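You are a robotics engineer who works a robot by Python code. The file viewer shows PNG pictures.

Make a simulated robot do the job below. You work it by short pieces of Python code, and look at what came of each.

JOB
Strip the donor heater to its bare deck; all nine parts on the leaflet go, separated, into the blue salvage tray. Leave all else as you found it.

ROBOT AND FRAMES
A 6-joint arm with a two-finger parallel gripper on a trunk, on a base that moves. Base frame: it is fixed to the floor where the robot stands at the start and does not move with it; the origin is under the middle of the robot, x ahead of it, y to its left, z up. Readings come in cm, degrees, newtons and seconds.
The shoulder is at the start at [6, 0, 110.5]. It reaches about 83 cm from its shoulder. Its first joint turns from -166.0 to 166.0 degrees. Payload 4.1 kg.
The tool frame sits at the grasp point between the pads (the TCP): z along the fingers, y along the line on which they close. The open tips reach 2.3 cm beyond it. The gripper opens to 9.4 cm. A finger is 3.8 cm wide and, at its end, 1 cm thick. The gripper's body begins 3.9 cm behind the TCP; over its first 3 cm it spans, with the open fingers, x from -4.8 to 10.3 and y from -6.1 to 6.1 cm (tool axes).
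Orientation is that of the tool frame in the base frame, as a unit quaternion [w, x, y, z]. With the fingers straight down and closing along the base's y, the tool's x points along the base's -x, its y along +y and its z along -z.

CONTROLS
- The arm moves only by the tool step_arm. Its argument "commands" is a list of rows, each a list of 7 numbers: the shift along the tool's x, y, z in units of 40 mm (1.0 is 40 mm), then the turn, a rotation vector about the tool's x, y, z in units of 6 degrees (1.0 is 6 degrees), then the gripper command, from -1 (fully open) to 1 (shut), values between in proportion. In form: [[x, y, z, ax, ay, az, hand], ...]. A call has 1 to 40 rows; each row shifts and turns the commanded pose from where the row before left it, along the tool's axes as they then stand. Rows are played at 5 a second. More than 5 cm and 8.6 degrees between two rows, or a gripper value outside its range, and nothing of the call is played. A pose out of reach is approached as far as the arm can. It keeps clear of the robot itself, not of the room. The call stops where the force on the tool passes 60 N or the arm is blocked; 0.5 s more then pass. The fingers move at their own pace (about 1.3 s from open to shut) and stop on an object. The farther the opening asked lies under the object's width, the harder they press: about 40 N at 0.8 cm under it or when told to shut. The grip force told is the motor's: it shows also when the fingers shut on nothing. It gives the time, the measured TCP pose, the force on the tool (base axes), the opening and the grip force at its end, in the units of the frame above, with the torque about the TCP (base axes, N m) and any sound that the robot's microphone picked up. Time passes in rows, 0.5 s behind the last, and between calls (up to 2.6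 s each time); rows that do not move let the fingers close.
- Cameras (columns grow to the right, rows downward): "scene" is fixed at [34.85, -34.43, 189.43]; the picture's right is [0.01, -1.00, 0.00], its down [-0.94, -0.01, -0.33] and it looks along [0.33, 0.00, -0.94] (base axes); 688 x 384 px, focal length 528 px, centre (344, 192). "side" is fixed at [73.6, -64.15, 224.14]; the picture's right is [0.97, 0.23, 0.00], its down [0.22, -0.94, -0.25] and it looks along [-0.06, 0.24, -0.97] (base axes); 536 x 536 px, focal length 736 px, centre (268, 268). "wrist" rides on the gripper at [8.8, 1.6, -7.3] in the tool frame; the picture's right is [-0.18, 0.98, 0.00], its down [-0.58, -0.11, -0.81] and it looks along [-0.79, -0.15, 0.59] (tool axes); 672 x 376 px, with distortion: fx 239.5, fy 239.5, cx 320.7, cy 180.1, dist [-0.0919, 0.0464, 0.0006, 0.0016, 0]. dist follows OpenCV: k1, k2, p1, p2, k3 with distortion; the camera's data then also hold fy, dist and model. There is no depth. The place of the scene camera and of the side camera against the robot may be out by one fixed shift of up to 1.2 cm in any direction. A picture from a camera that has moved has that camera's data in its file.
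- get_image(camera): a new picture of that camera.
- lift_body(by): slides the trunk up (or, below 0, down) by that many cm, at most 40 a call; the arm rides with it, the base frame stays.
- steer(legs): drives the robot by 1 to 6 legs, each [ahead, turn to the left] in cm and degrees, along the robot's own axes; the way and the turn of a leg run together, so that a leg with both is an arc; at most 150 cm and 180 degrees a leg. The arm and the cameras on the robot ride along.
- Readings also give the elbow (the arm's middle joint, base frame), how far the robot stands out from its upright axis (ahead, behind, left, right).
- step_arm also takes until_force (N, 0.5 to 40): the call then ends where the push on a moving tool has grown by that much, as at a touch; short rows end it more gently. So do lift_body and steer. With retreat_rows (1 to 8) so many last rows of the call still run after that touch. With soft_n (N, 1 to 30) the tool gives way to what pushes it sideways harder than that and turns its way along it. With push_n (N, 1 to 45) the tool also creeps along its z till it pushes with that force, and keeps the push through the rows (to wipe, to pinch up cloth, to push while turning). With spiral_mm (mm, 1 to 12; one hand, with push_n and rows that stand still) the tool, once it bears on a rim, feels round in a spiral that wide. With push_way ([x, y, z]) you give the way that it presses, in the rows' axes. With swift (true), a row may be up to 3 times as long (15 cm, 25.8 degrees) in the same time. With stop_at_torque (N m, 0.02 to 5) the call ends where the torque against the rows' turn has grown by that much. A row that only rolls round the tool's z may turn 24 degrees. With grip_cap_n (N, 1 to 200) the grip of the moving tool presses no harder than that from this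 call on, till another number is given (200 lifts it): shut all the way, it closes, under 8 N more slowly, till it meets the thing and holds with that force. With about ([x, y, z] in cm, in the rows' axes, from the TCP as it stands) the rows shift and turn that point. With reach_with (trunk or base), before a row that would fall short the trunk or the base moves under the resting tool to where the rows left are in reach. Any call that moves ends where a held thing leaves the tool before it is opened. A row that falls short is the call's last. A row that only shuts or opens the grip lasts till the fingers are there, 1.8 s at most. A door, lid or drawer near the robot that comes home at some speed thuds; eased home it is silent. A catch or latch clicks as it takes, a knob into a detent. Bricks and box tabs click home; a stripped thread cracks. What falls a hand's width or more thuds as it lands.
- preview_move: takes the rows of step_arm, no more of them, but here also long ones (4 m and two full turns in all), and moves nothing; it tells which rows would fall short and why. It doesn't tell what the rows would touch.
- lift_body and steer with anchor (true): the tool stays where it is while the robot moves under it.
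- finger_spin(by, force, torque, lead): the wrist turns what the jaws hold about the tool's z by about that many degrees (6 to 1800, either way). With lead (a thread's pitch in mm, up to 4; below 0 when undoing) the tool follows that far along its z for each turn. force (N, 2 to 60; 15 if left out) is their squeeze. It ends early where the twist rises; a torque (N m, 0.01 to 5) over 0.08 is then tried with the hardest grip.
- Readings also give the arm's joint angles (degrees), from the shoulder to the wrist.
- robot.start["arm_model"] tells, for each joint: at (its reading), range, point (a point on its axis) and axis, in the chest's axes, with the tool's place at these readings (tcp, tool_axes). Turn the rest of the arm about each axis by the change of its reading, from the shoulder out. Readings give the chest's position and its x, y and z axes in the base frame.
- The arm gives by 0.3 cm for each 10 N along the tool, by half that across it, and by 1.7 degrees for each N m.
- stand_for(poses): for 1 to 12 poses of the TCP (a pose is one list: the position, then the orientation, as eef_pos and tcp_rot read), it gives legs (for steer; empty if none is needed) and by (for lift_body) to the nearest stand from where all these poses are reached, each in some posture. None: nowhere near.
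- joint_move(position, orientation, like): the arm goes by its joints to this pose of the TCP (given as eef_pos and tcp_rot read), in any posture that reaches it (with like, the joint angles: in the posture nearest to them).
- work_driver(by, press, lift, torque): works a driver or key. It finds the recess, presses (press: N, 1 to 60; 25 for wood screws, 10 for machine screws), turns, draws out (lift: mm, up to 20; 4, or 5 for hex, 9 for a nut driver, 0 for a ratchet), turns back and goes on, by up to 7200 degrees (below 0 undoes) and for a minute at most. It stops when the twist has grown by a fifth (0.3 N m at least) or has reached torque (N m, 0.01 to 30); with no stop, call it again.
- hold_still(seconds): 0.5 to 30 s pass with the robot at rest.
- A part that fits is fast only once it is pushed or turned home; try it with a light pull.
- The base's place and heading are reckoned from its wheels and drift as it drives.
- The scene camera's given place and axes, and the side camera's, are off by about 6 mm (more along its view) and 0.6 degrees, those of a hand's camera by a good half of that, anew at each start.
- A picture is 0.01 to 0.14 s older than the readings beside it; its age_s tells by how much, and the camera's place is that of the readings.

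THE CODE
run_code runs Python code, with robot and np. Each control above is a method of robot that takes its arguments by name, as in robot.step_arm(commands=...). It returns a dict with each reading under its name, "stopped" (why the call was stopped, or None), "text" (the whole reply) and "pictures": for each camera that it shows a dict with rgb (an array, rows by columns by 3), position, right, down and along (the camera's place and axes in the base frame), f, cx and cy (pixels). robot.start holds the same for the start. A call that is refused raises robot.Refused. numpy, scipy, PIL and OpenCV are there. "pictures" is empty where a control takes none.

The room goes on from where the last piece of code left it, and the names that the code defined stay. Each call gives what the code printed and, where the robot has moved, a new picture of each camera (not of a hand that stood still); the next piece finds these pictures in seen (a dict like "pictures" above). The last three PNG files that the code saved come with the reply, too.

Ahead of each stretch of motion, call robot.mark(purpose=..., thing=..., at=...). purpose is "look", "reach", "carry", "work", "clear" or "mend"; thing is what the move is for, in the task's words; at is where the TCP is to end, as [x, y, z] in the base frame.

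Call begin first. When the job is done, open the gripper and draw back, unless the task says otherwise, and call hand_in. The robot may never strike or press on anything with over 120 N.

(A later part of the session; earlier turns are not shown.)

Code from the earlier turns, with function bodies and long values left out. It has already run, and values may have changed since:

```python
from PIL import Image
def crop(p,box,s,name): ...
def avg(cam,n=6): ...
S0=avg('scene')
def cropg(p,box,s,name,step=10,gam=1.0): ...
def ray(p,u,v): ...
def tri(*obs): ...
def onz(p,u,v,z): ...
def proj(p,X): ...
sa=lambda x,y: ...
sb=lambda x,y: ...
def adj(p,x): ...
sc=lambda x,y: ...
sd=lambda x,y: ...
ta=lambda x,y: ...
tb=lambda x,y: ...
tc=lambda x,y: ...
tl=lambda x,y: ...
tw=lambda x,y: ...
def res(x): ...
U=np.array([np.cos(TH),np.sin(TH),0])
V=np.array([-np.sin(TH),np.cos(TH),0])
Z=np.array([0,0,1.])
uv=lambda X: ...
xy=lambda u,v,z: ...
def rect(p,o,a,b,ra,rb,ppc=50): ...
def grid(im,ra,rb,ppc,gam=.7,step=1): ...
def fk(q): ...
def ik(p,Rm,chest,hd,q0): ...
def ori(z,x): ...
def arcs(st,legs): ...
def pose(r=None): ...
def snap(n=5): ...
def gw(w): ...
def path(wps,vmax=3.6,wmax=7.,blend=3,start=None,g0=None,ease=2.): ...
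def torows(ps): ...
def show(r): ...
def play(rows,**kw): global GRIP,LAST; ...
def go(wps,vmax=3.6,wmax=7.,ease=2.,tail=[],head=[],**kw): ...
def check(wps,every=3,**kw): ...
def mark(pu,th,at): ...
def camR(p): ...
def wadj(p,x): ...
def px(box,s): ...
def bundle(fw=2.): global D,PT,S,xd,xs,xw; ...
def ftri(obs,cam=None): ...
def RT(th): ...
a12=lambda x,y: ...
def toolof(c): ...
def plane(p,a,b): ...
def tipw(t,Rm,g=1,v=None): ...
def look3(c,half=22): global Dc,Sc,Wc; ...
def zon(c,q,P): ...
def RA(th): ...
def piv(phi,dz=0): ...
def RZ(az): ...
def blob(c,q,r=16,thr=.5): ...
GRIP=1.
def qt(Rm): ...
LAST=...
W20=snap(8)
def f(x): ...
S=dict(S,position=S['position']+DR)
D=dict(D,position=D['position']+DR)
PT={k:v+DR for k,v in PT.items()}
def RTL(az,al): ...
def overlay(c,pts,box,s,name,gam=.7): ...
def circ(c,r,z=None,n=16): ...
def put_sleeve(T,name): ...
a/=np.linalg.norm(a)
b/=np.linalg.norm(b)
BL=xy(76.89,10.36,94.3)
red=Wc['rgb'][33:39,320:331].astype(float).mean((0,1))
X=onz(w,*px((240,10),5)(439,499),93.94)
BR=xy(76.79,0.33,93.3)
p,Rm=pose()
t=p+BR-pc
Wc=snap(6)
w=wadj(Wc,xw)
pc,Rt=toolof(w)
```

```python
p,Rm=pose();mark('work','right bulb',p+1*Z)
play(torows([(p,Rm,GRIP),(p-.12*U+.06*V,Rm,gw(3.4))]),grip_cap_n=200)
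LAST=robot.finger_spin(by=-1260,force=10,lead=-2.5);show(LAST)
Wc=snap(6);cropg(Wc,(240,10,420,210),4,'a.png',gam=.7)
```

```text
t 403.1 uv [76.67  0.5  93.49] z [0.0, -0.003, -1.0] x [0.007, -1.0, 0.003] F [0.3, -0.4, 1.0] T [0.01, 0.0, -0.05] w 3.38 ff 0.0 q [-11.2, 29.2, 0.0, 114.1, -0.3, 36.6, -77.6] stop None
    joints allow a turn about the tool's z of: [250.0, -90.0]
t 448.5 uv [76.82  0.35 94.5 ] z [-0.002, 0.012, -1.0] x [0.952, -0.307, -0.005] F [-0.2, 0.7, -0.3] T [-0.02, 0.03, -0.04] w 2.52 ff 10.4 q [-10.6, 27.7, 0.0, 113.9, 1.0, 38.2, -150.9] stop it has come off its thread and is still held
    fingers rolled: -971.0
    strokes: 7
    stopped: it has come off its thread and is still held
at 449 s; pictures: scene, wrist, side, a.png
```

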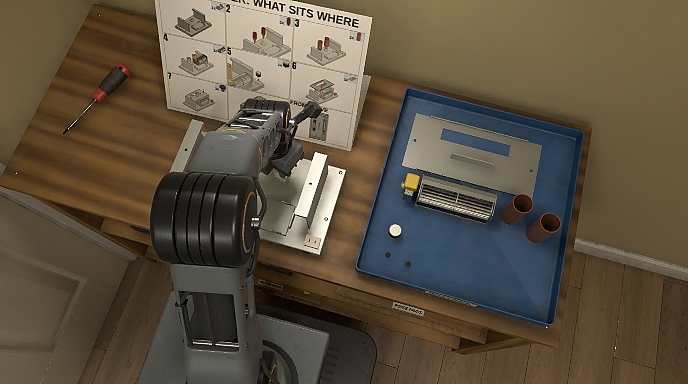

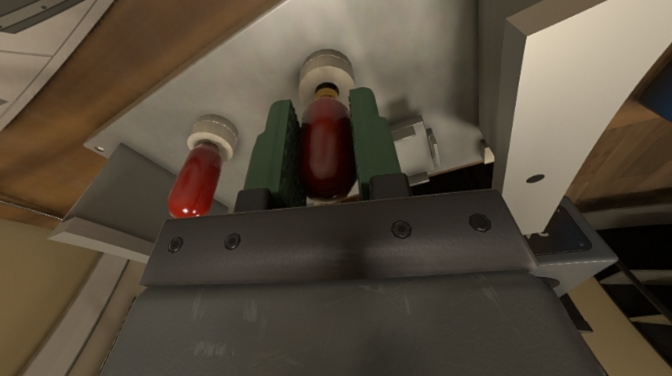

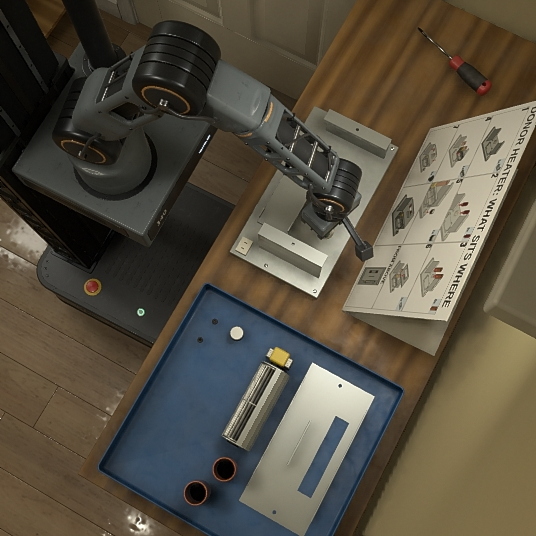

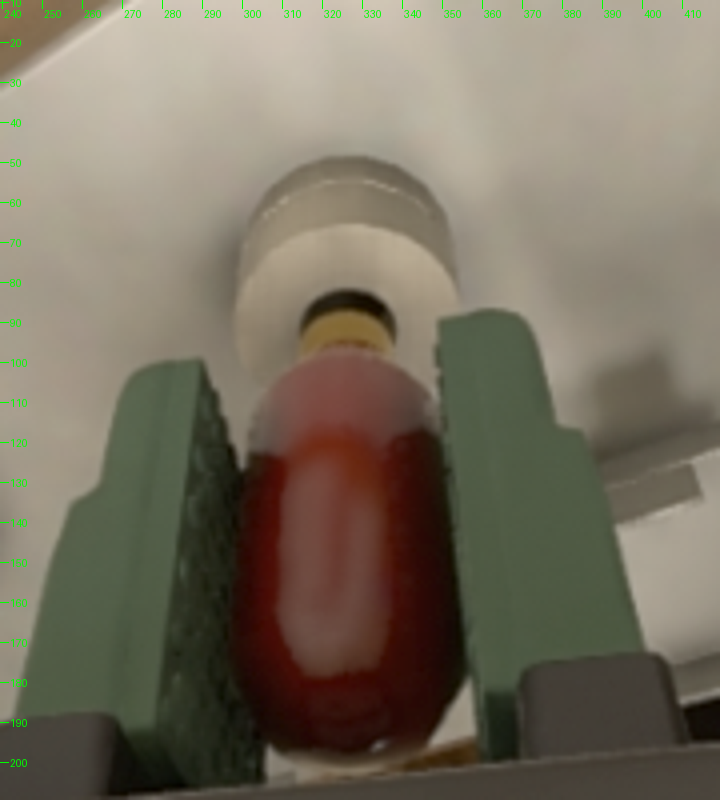

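```python
GRIP=1.
def bulb_wps(T):
    p,Rm=pose();RB=RTL(-90,-60);az=np.degrees(np.arctan2(Rm[:,0]@V,Rm[:,0]@U))
    return [(p+2*Z,Rm,1,1.),(np.r_[p[:2],104.3],RZ(az+.2*(-90-az)),1,2.5),(xy(73,-18,104.3),RTL(az+.8*(-90-az),-15),1),(T+9*Z+3*V,RTL(-90,-55),1),(T+5*Z,RB,1),(T+1.2*Z,RB,1,1.8)]
TB=xy(70.3,-49.5,88.35);wps=bulb_wps(TB);check(wps,every=4)
pv=robot.preview_move(commands=torows(path(wps)))['text'];print(pv)
if pv.startswith('every row'):
    mark('carry','right bulb',TB)
    go(wps,grip_cap_n=10)
    if not LAST['stopped']:
        p,Rm=pose();go([(p-2*Z,Rm,1)],vmax=.2,ease=.1,until_force=2.5)
Wc=snap(6);cropg(Wc,(220,10,440,210),4,'a.png',gam=.6)
```

```text
0 [76.82  0.35 94.5 ] [ -11.   28.    0.  114.    1.   38. -151.] 0.0
4 [76.82  0.35 98.77] [ -11.   22.    0.  113.    1.   45. -146.] 0.0
8 [ 75.83  -4.41 104.3 ] [  -6.   13.    0.  115.   -5.   50. -126.] 0.0
12 [ 73.55 -15.34 104.3 ] [   6.    9.    0.  122.  -17.   46. -104.] 0.0
16 [ 72.03 -28.25 101.8 ] [ 19.  14.   0. 124. -46.  38. -81.] 0.0
20 [ 70.74 -41.81  98.49] [ 32.  28.   0. 118. -87.  39. -49.] 0.0
24 [ 70.3  -49.5   91.27] [  38.   47.    0.  109. -111.   48.  -27.] 0.0
26 [ 70.3  -49.5   89.55] [  38.   49.    0.  107. -112.   48.  -25.] 0.0
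every row is in reach
t 454.0 uv [ 70.38 -49.57  89.68] z [0.001, -0.866, -0.5] x [0.001, -0.5, 0.866] F [-0.2, -0.4, -1.0] T [0.01, 0.0, -0.01] w 2.52 ff 10.5 q [38.5, 49.5, 0.0, 107.3, -112.3, 48.2, -25.0] stop None
    joints allow a turn about the tool's z of: [190.0, -140.0]
t 456.6 uv [ 70.47 -49.53  88.32] z [0.003, -0.866, -0.5] x [0.004, -0.5, 0.866] F [0.6, -0.4, 0.5] T [-0.07, -0.01, 0.0] w 2.52 ff 10.1 q [38.5, 51.7, 0.0, 106.3, -113.4, 48.8, -23.5] stop stopped in row 10: the force on the tool changed by as much as was asked; the commanded pose now lies on the row's line, as far along as the tool got
    joints allow a turn about the tool's z of: [190.0, -150.0]
    stopped in row 10: the force on the tool changed by as much as was asked; the commanded pose now lies on the row's line, as far along as the tool got
at 457 s; pictures: scene, wrist, side, a.png
```

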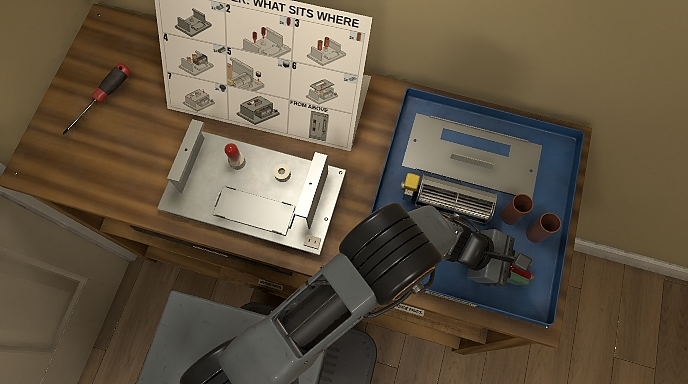

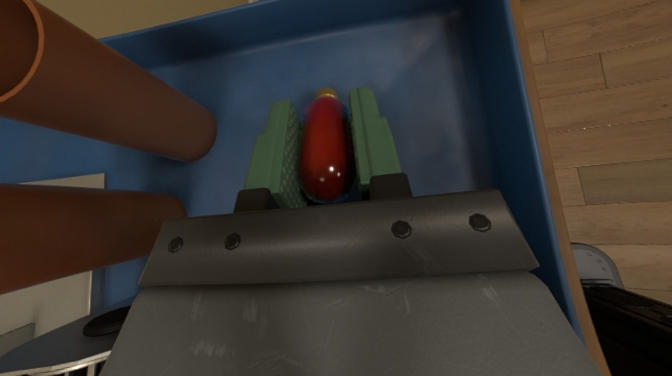

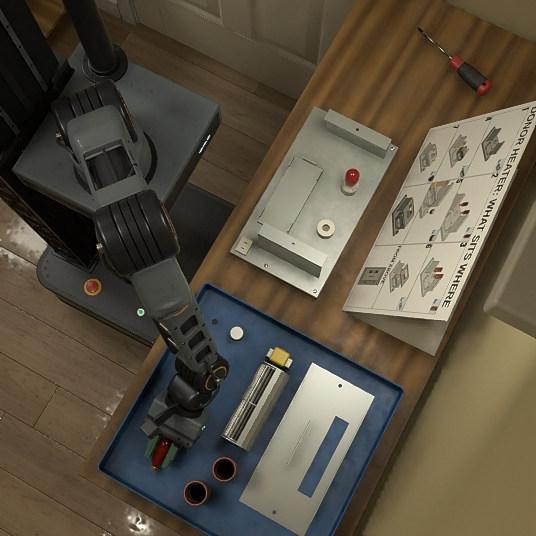

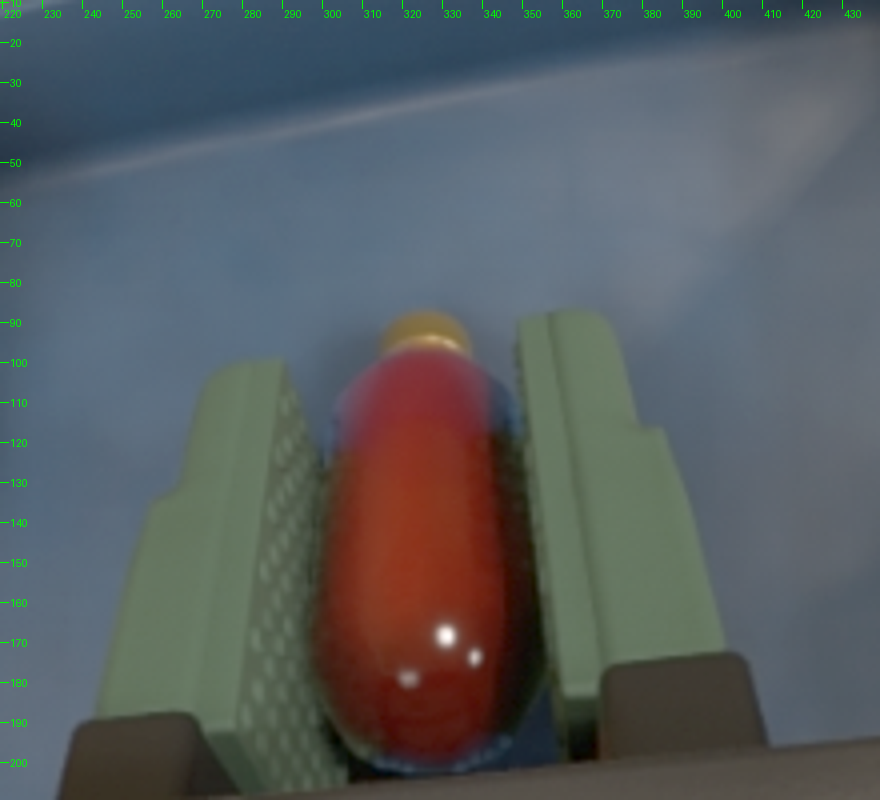

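```python
p,Rm=pose();mark('clear','right bulb',p+6*Z)
play([[0,0,0,0,0,0,gw(3.6)]]*3,grip_cap_n=200)
Wa=snap(4)
BL=xy(76.83,10.33,93.3);RB2=RZ(-145)
mark('reach','left bulb',BL)
go([(p+6*Z,Rm,None,2.),(xy(70.5,-44,99),RTL(-92,-52),gw(4.2)),(xy(73.5,-16,102.5),RTL(-115,-14),gw(4.6)),(BL+8.5*Z-3*V,RB2,gw(4.6)),(BL+4.3*Z,RB2,gw(4.6),1.8)],vmax=4.2)
Wc=snap(10);w=wadj(Wc,xw);pc,Rt=toolof(w);print(uv(pc))
overlay(w,circ(BL,1.26,93.94)+circ(BL,1.65,87.3),(240,10,420,210),5,'a.png')
cropg(Wa,(220,10,440,210),3,'b.png',gam=.6)
```

```text
t 457.9 uv [ 70.29 -49.75  88.29] z [0.003, -0.866, -0.5] x [0.004, -0.5, 0.866] F [-0.9, 0.8, -1.0] T [0.01, 0.01, -0.02] w 3.65 ff 0.0 q [38.6, 51.7, 0.0, 106.4, -113.6, 48.8, -23.4] stop None
    mean force: [0.1, 0.1, 0.29]
    joints allow a turn about the tool's z of: [190.0, -150.0]
t 462.7 uv [77.17 10.41 97.53] z [0.002, -0.004, -1.0] x [-0.82, -0.573, 0.001] F [-0.4, -0.4, 0.4] T [0.01, 0.01, 0.04] w 4.43 ff 0.0 q [-23.6, 29.1, 0.0, 104.9, -0.2, 45.9, -9.9] stop None
    joints allow a turn about the tool's z of: [180.0, -160.0]
[77.23 10.49 97.52]
at 463 s; pictures: scene, wrist, side, a.png, b.png
```

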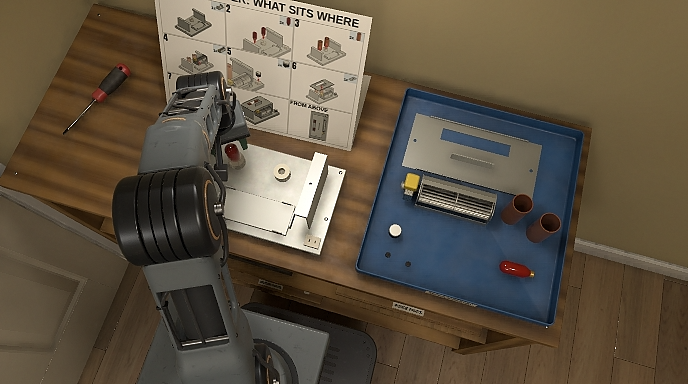

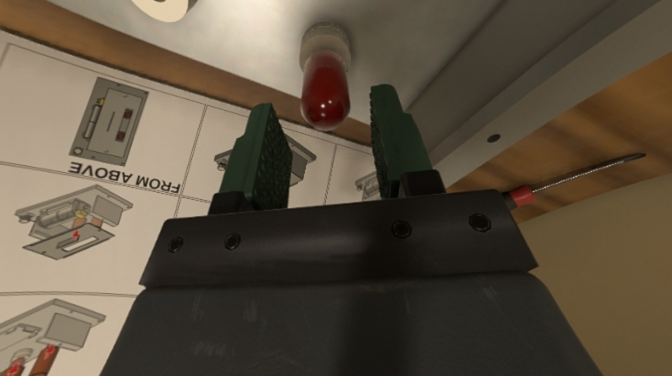

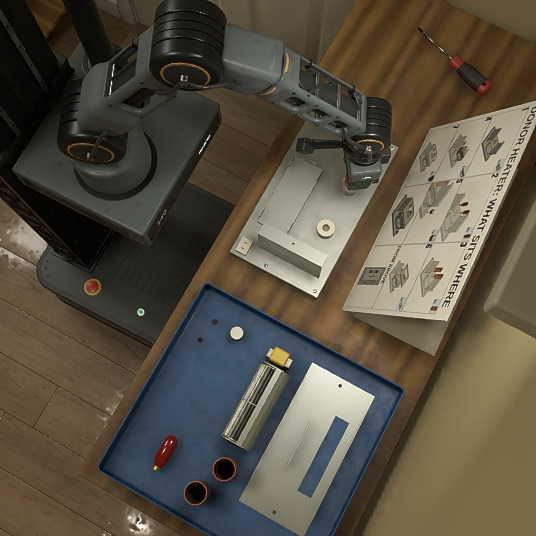

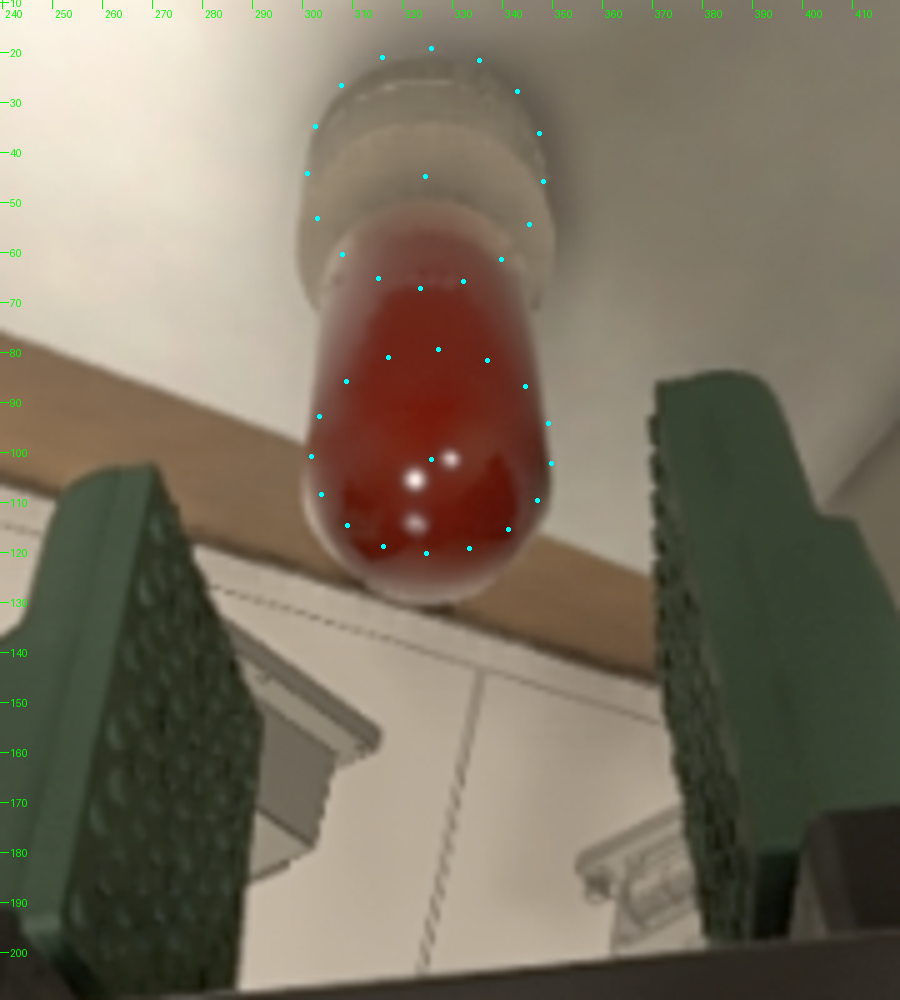

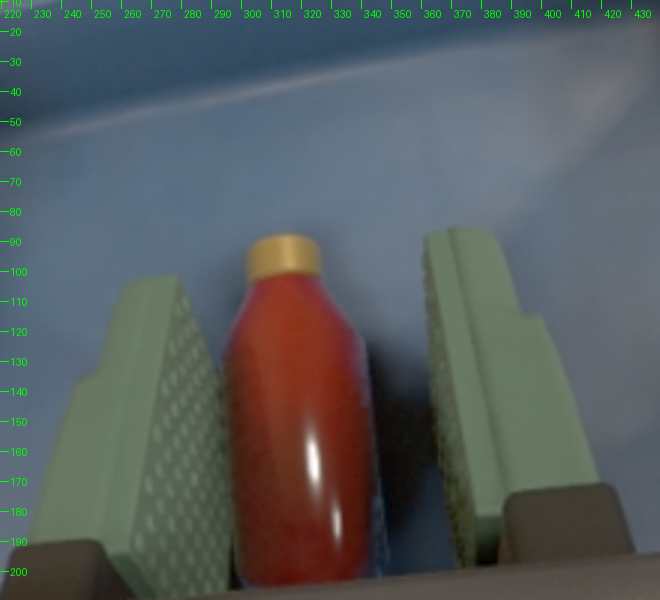

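```python
X=onz(w,*px((240,10),5)(426,474),93.94);print(uv(X),Rt.T@(X-pc))
p,Rm=pose();t=p+np.r_[X[:2],93.3]-pc
go([(t,RB2,gw(3.5))],vmax=1.0,ease=1.5)
Wc=snap(6);w=wadj(Wc,xw);pc,Rt=toolof(w);print(uv(pc))
overlay(w,circ(pc,1.26,93.94)+circ(pc,1.65,87.3),(240,10,420,210),4,'a.png')
```

```text
[77.02 10.35 93.94] [0.25 0.01 3.58]
t 464.3 uv [76.9  10.22 93.39] z [0.002, 0.005, -1.0] x [-0.822, -0.57, -0.005] F [0.6, -0.1, 0.0] T [0.01, 0.03, -0.01] w 3.55 ff 0.1 q [-23.3, 33.6, 0.0, 106.3, 0.6, 39.9, -10.5] stop None
    joints allow a turn about the tool's z of: [180.0, -160.0]
[76.93 10.24 93.34]
at 464 s; pictures: scene, wrist, side, a.png
```

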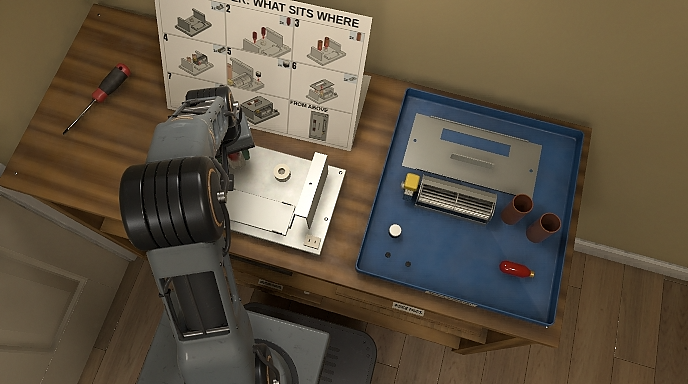

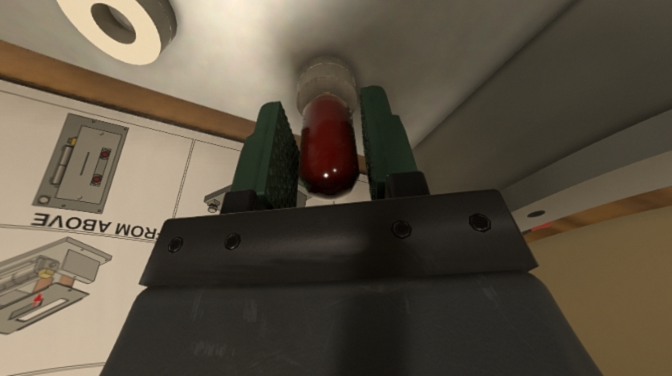

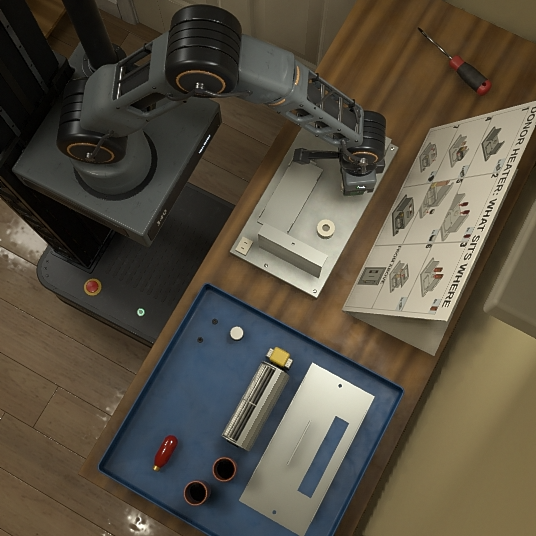

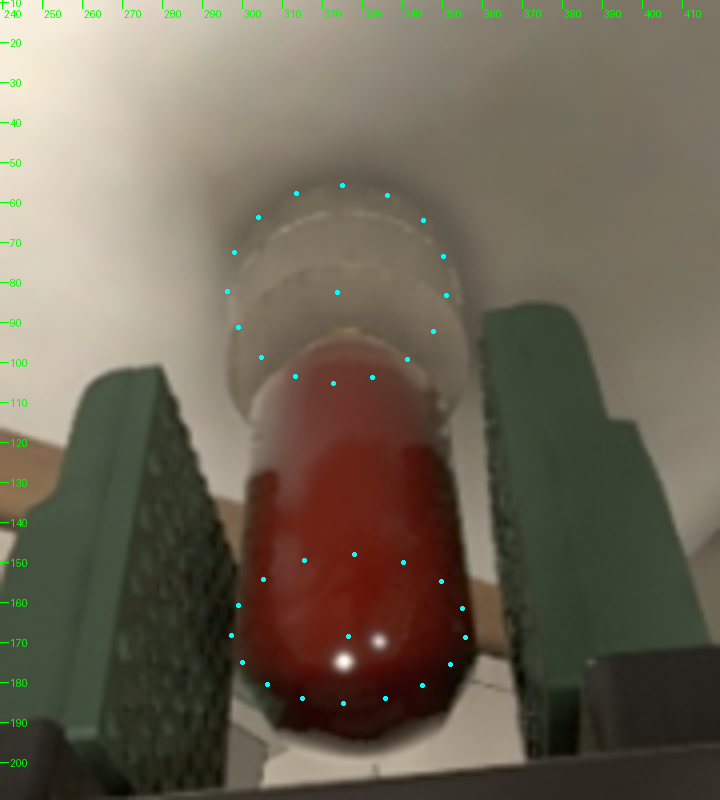

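```python
mark('work','left bulb',pose()[0]+1*Z)
LAST=robot.finger_spin(by=-1260,force=10,lead=-2.5);show(LAST)
Wc=snap(6);cropg(Wc,(240,10,420,210),4,'a.png',gam=.7)
print('bulb 1 ends',uv(onz(S,499.5,267,86.7)),uv(onz(S,535,274,86.5)))
```

```text
t 511.9 uv [76.77 10.22 94.61] z [-0.01, -0.001, -1.0] x [0.997, -0.075, -0.01] F [0.6, 0.0, -0.2] T [-0.01, -0.01, 0.01] w 2.55 ff 10.7 q [-23.4, 32.2, 0.0, 106.1, 0.4, 42.3, -151.2] stop it has come off its thread and is still held
    fingers rolled: -1041.0
    strokes: 8
    stopped: it has come off its thread and is still held
bulb 1 ends [ 70.3  -46.93  86.7 ] [ 70.93 -53.94  86.5 ]
at 512 s; pictures: scene, wrist, side, a.png
```

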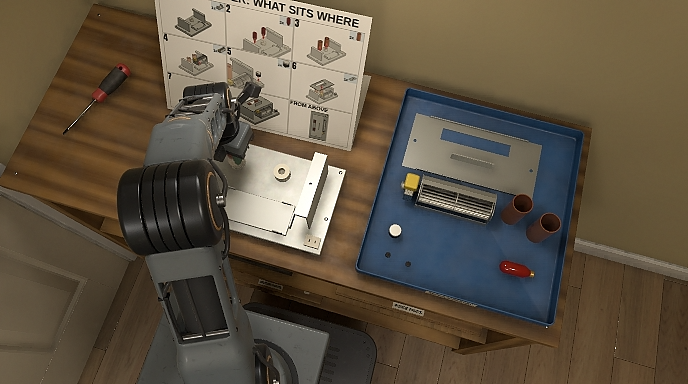

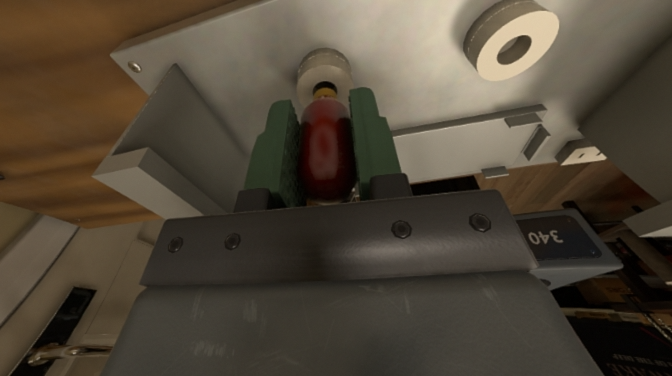

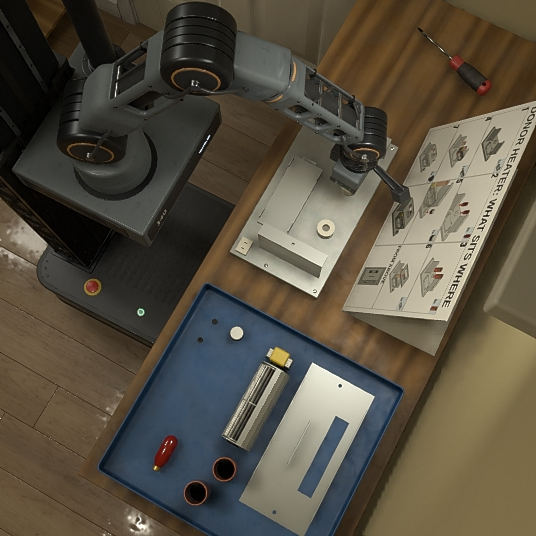

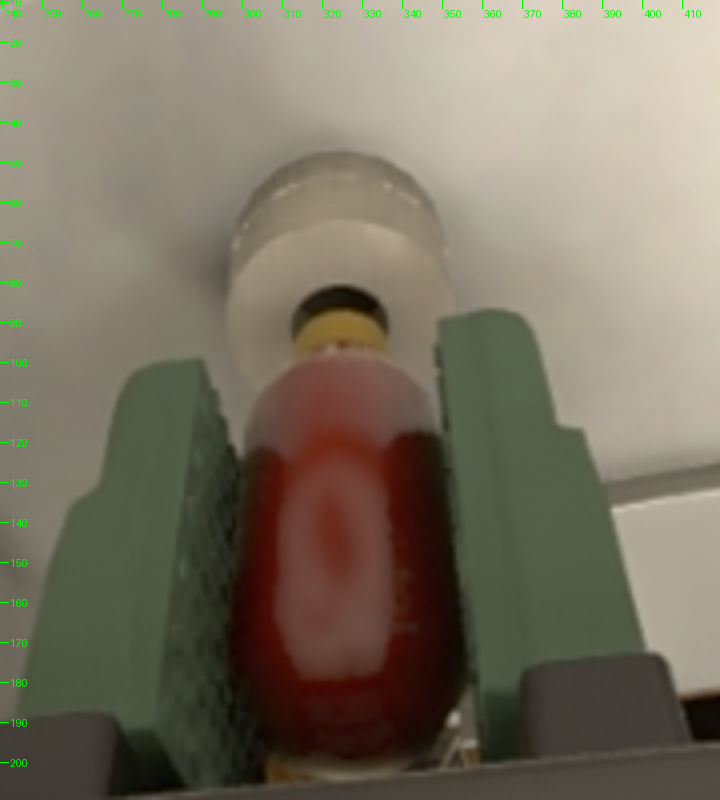

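```python
GRIP=1.
TB=xy(70.3,-40.7,88.3);p,Rm=pose();RB=RTL(-90,-60)
wps=[(p+2*Z,Rm,1,1.),(np.r_[p[:2],103.8]-2*V,RZ(-22),1,2.5),(xy(73.5,-15,104.3),RTL(-74,-15),1),(TB+9*Z+2.5*V,RTL(-90,-55),1),(TB+5*Z,RB,1),(TB+1.0*Z,RB,1,1.8)]
check(wps,every=5)
pv=robot.preview_move(commands=torows(path(wps)))['text'];print(pv)
if pv.startswith('every row'):
    mark('carry','left bulb',TB)
    go(wps,grip_cap_n=10)
    if not LAST['stopped']:
        p,Rm=pose();go([(p-1.9*Z,Rm,1)],vmax=.2,ease=.1,until_force=2.5)
```

```text
0 [76.77 10.22 94.61] [ -23.   32.    0.  106.    0.   43. -151.] 0.0
5 [ 76.77   8.88 101.4 ] [ -22.   24.    0.  106.    0.   51. -141.] 0.0
10 [ 75.07  -3.84 104.06] [  -9.   12.    0.  118.  -10.   49. -114.] 0.0
15 [ 72.89 -19.44 102.96] [  8.  10.   0. 124. -33.  43. -86.] 0.0
20 [ 70.57 -36.39  97.68] [ 24.  27.   0. 124. -88.  46. -38.] 0.0
25 [ 70.3 -40.7  89.3] [  28.   46.    0.  118. -106.   54.  -18.] 0.0
every row is in reach
t 517.3 uv [ 70.32 -40.73  89.12] z [-0.001, -0.865, -0.501] x [-0.0, -0.501, 0.865] F [0.1, 0.1, -0.2] T [0.0, 0.02, 0.0] w 2.55 ff 10.1 q [27.7, 46.5, 0.0, 117.2, -106.3, 54.0, -18.1] stop None
    joints allow a turn about the tool's z of: [190.0, -150.0]
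t 519.2 uv [ 70.36 -40.71  88.16] z [-0.001, -0.865, -0.501] x [-0.0, -0.501, 0.865] F [0.1, -0.1, 1.5] T [-0.01, -0.03, 0.01] w 2.55 ff 10.8 q [27.5, 48.2, 0.0, 116.6, -106.9, 54.4, -16.9] stop stopped in row 7: the force on the tool changed by as much as was asked; the commanded pose now lies on the row's line, as far along as the tool got
    joints allow a turn about the tool's z of: [190.0, -150.0]
    stopped in row 7: the force on the tool changed by as much as was asked; the commanded pose now lies on the row's line, as far along as the tool got
at 519 s; pictures: scene, wrist, side
```

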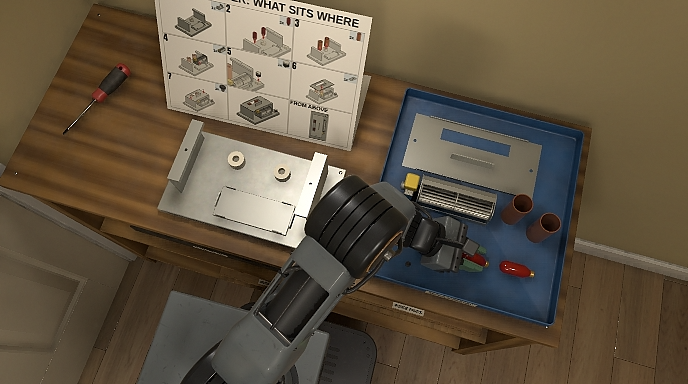

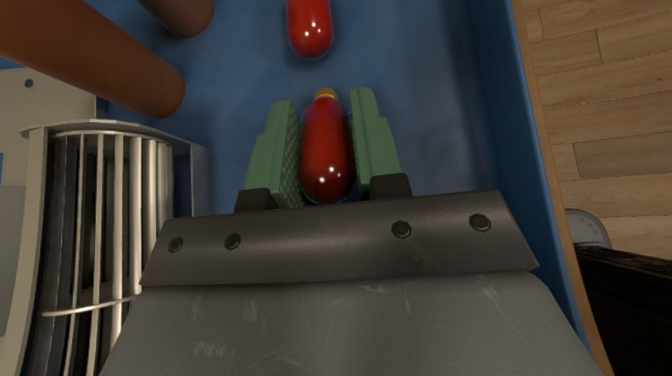

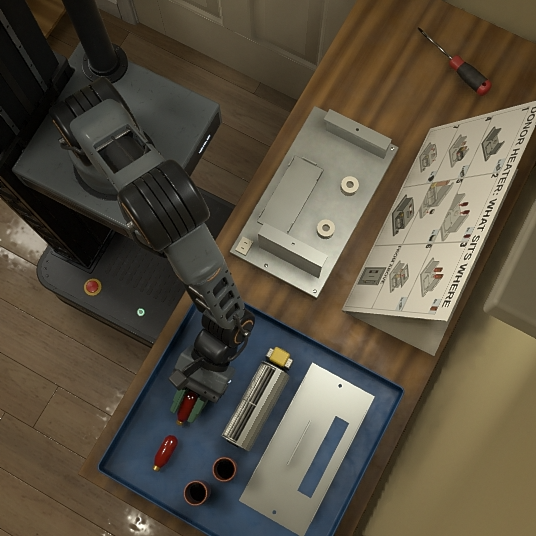

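```python
p,Rm=pose();E=xy(50,-42,108);mark('clear','left bulb',E)
play([[0,0,0,0,0,0,gw(3.6)]]*3,grip_cap_n=200)
wps=[(p+6*Z,Rm,None,2.),(xy(68,-41,100),RTL(-90,-50),gw(6)),(E,RTL(-110,-15),-1)]
pv=robot.preview_move(commands=torows(path(wps)))['text'];print(pv)
go(wps)
Sc=dict(S,rgb=avg('scene',8)['rgb']);Dc=dict(D,rgb=avg('side',8)['rgb'])
cropg(Sc,(340,70,610,350),4,'a.png',step=20);cropg(Dc,(80,90,420,536),2.5,'b.png',step=20)
Image.fromarray(np.vstack([S0['rgb'][:270,:400],Sc['rgb'][:270,:400]])).resize((800,1080),Image.BICUBIC).save('c.png')
```

```text
t 520.3 uv [ 70.33 -40.69  88.16] z [0.001, -0.866, -0.499] x [-0.0, -0.499, 0.866] F [-0.5, -0.3, 0.6] T [-0.04, -0.01, 0.02] w 3.67 ff 0.1 q [27.5, 48.2, 0.0, 116.7, -106.9, 54.4, -16.9] stop None
    mean force: [0.05, 0.16, 0.22]
    joints allow a turn about the tool's z of: [190.0, -150.0]
every row is in reach
t 523.3 uv [ 49.94 -42.06 108.09] z [-0.086, -0.24, -0.967] x [-0.329, -0.909, 0.255] F [-0.1, -0.2, 0.8] T [0.01, 0.02, -0.01] w 9.25 ff 0.1 q [63.9, -0.6, 0.0, 125.9, -15.4, 45.5, -122.6] stop None
    joints allow a turn about the tool's z of: [290.0, -50.0]
at 523 s; pictures: scene, wrist, side, a.png, b.png, c.png
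```

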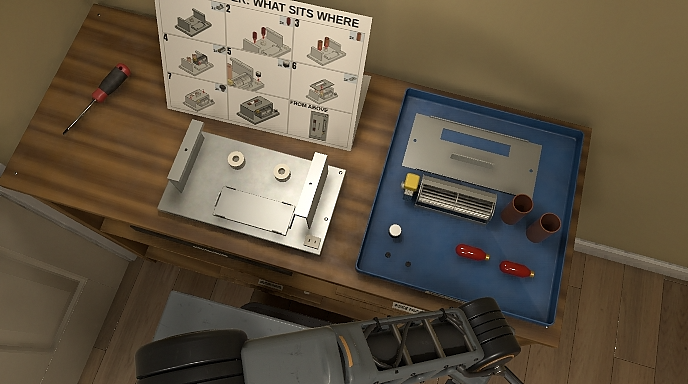

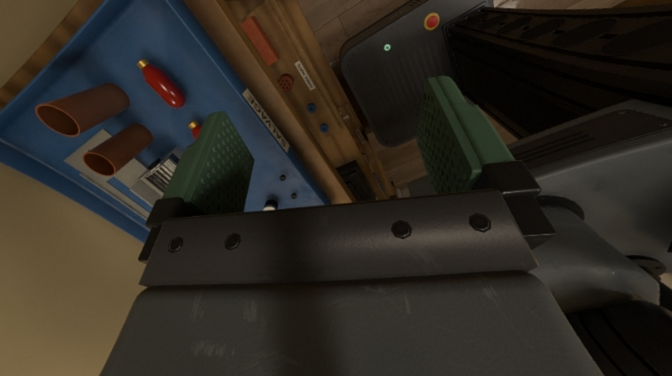

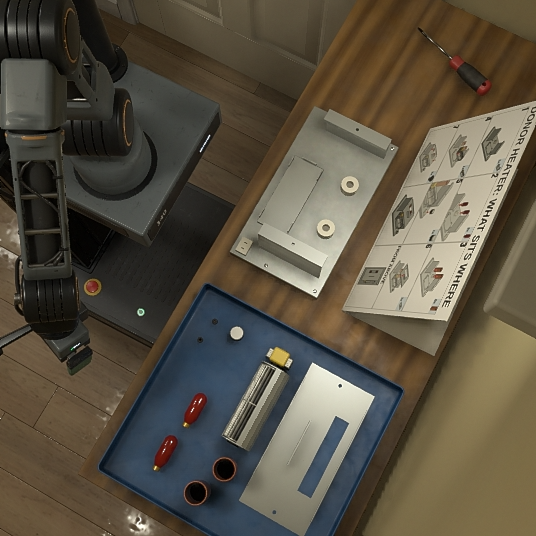

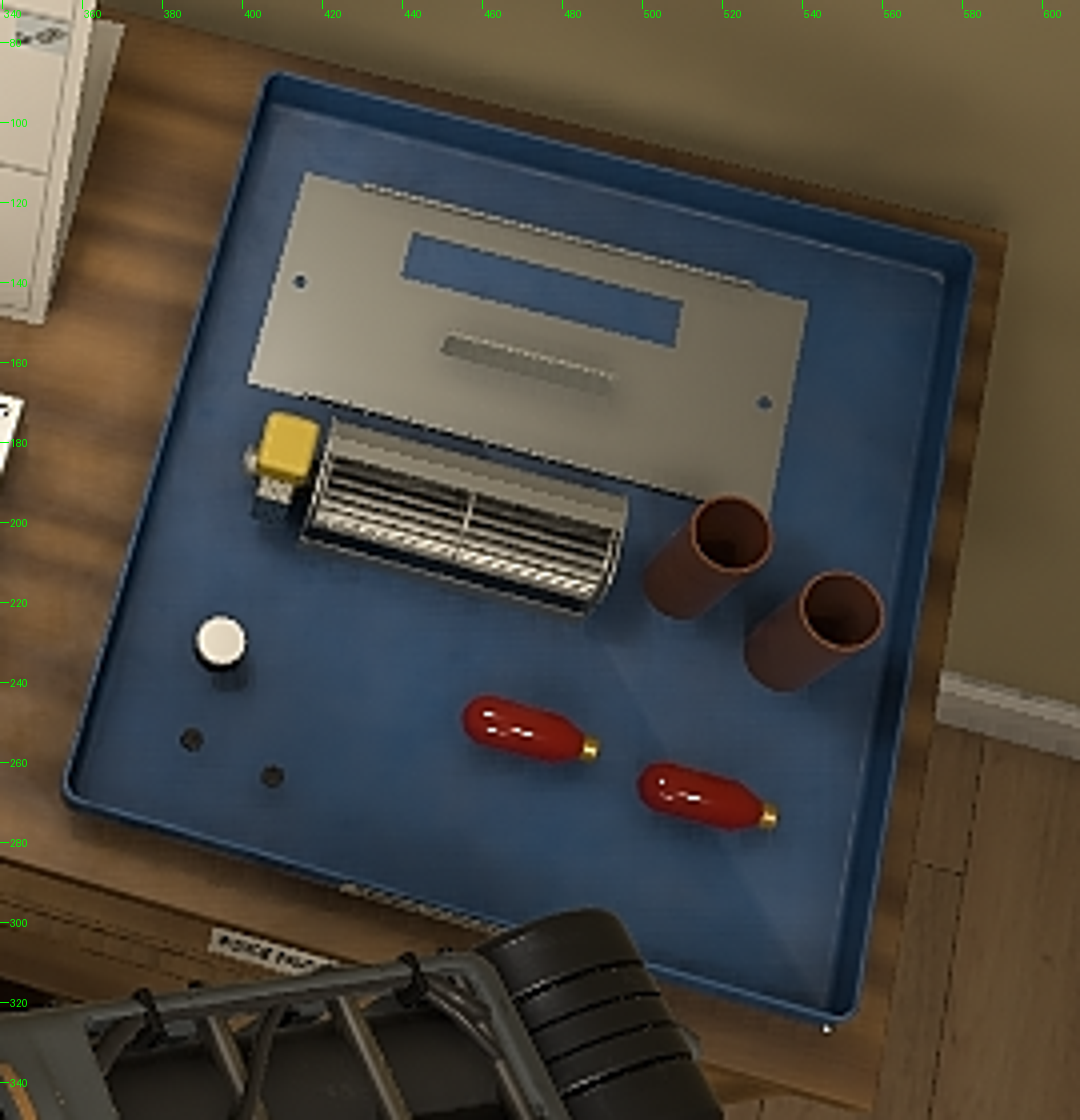

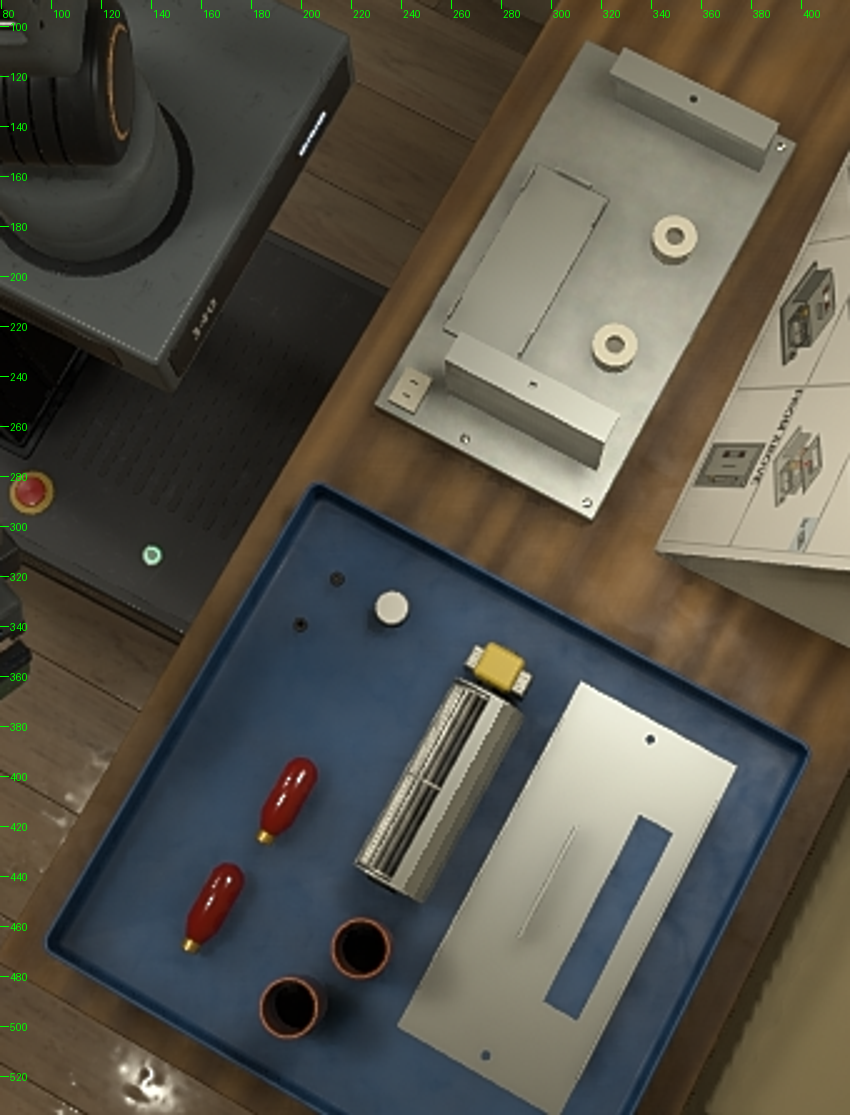

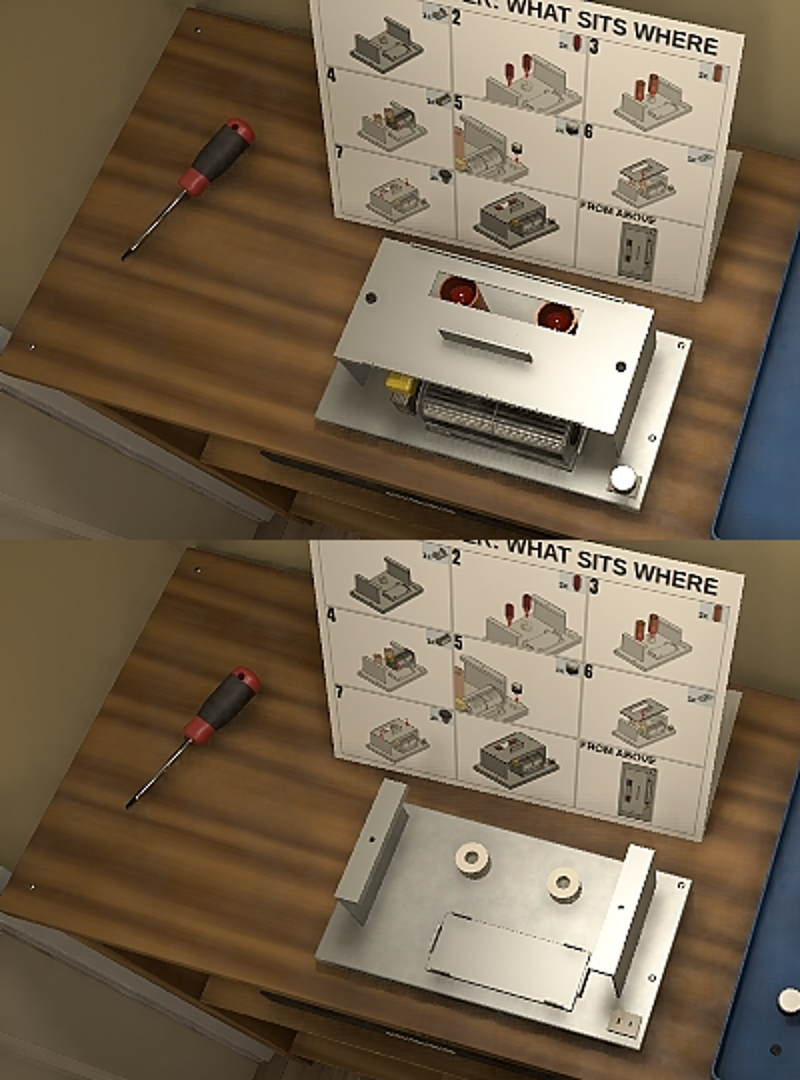

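Request:
hand_in()

```text
Handed in.
```

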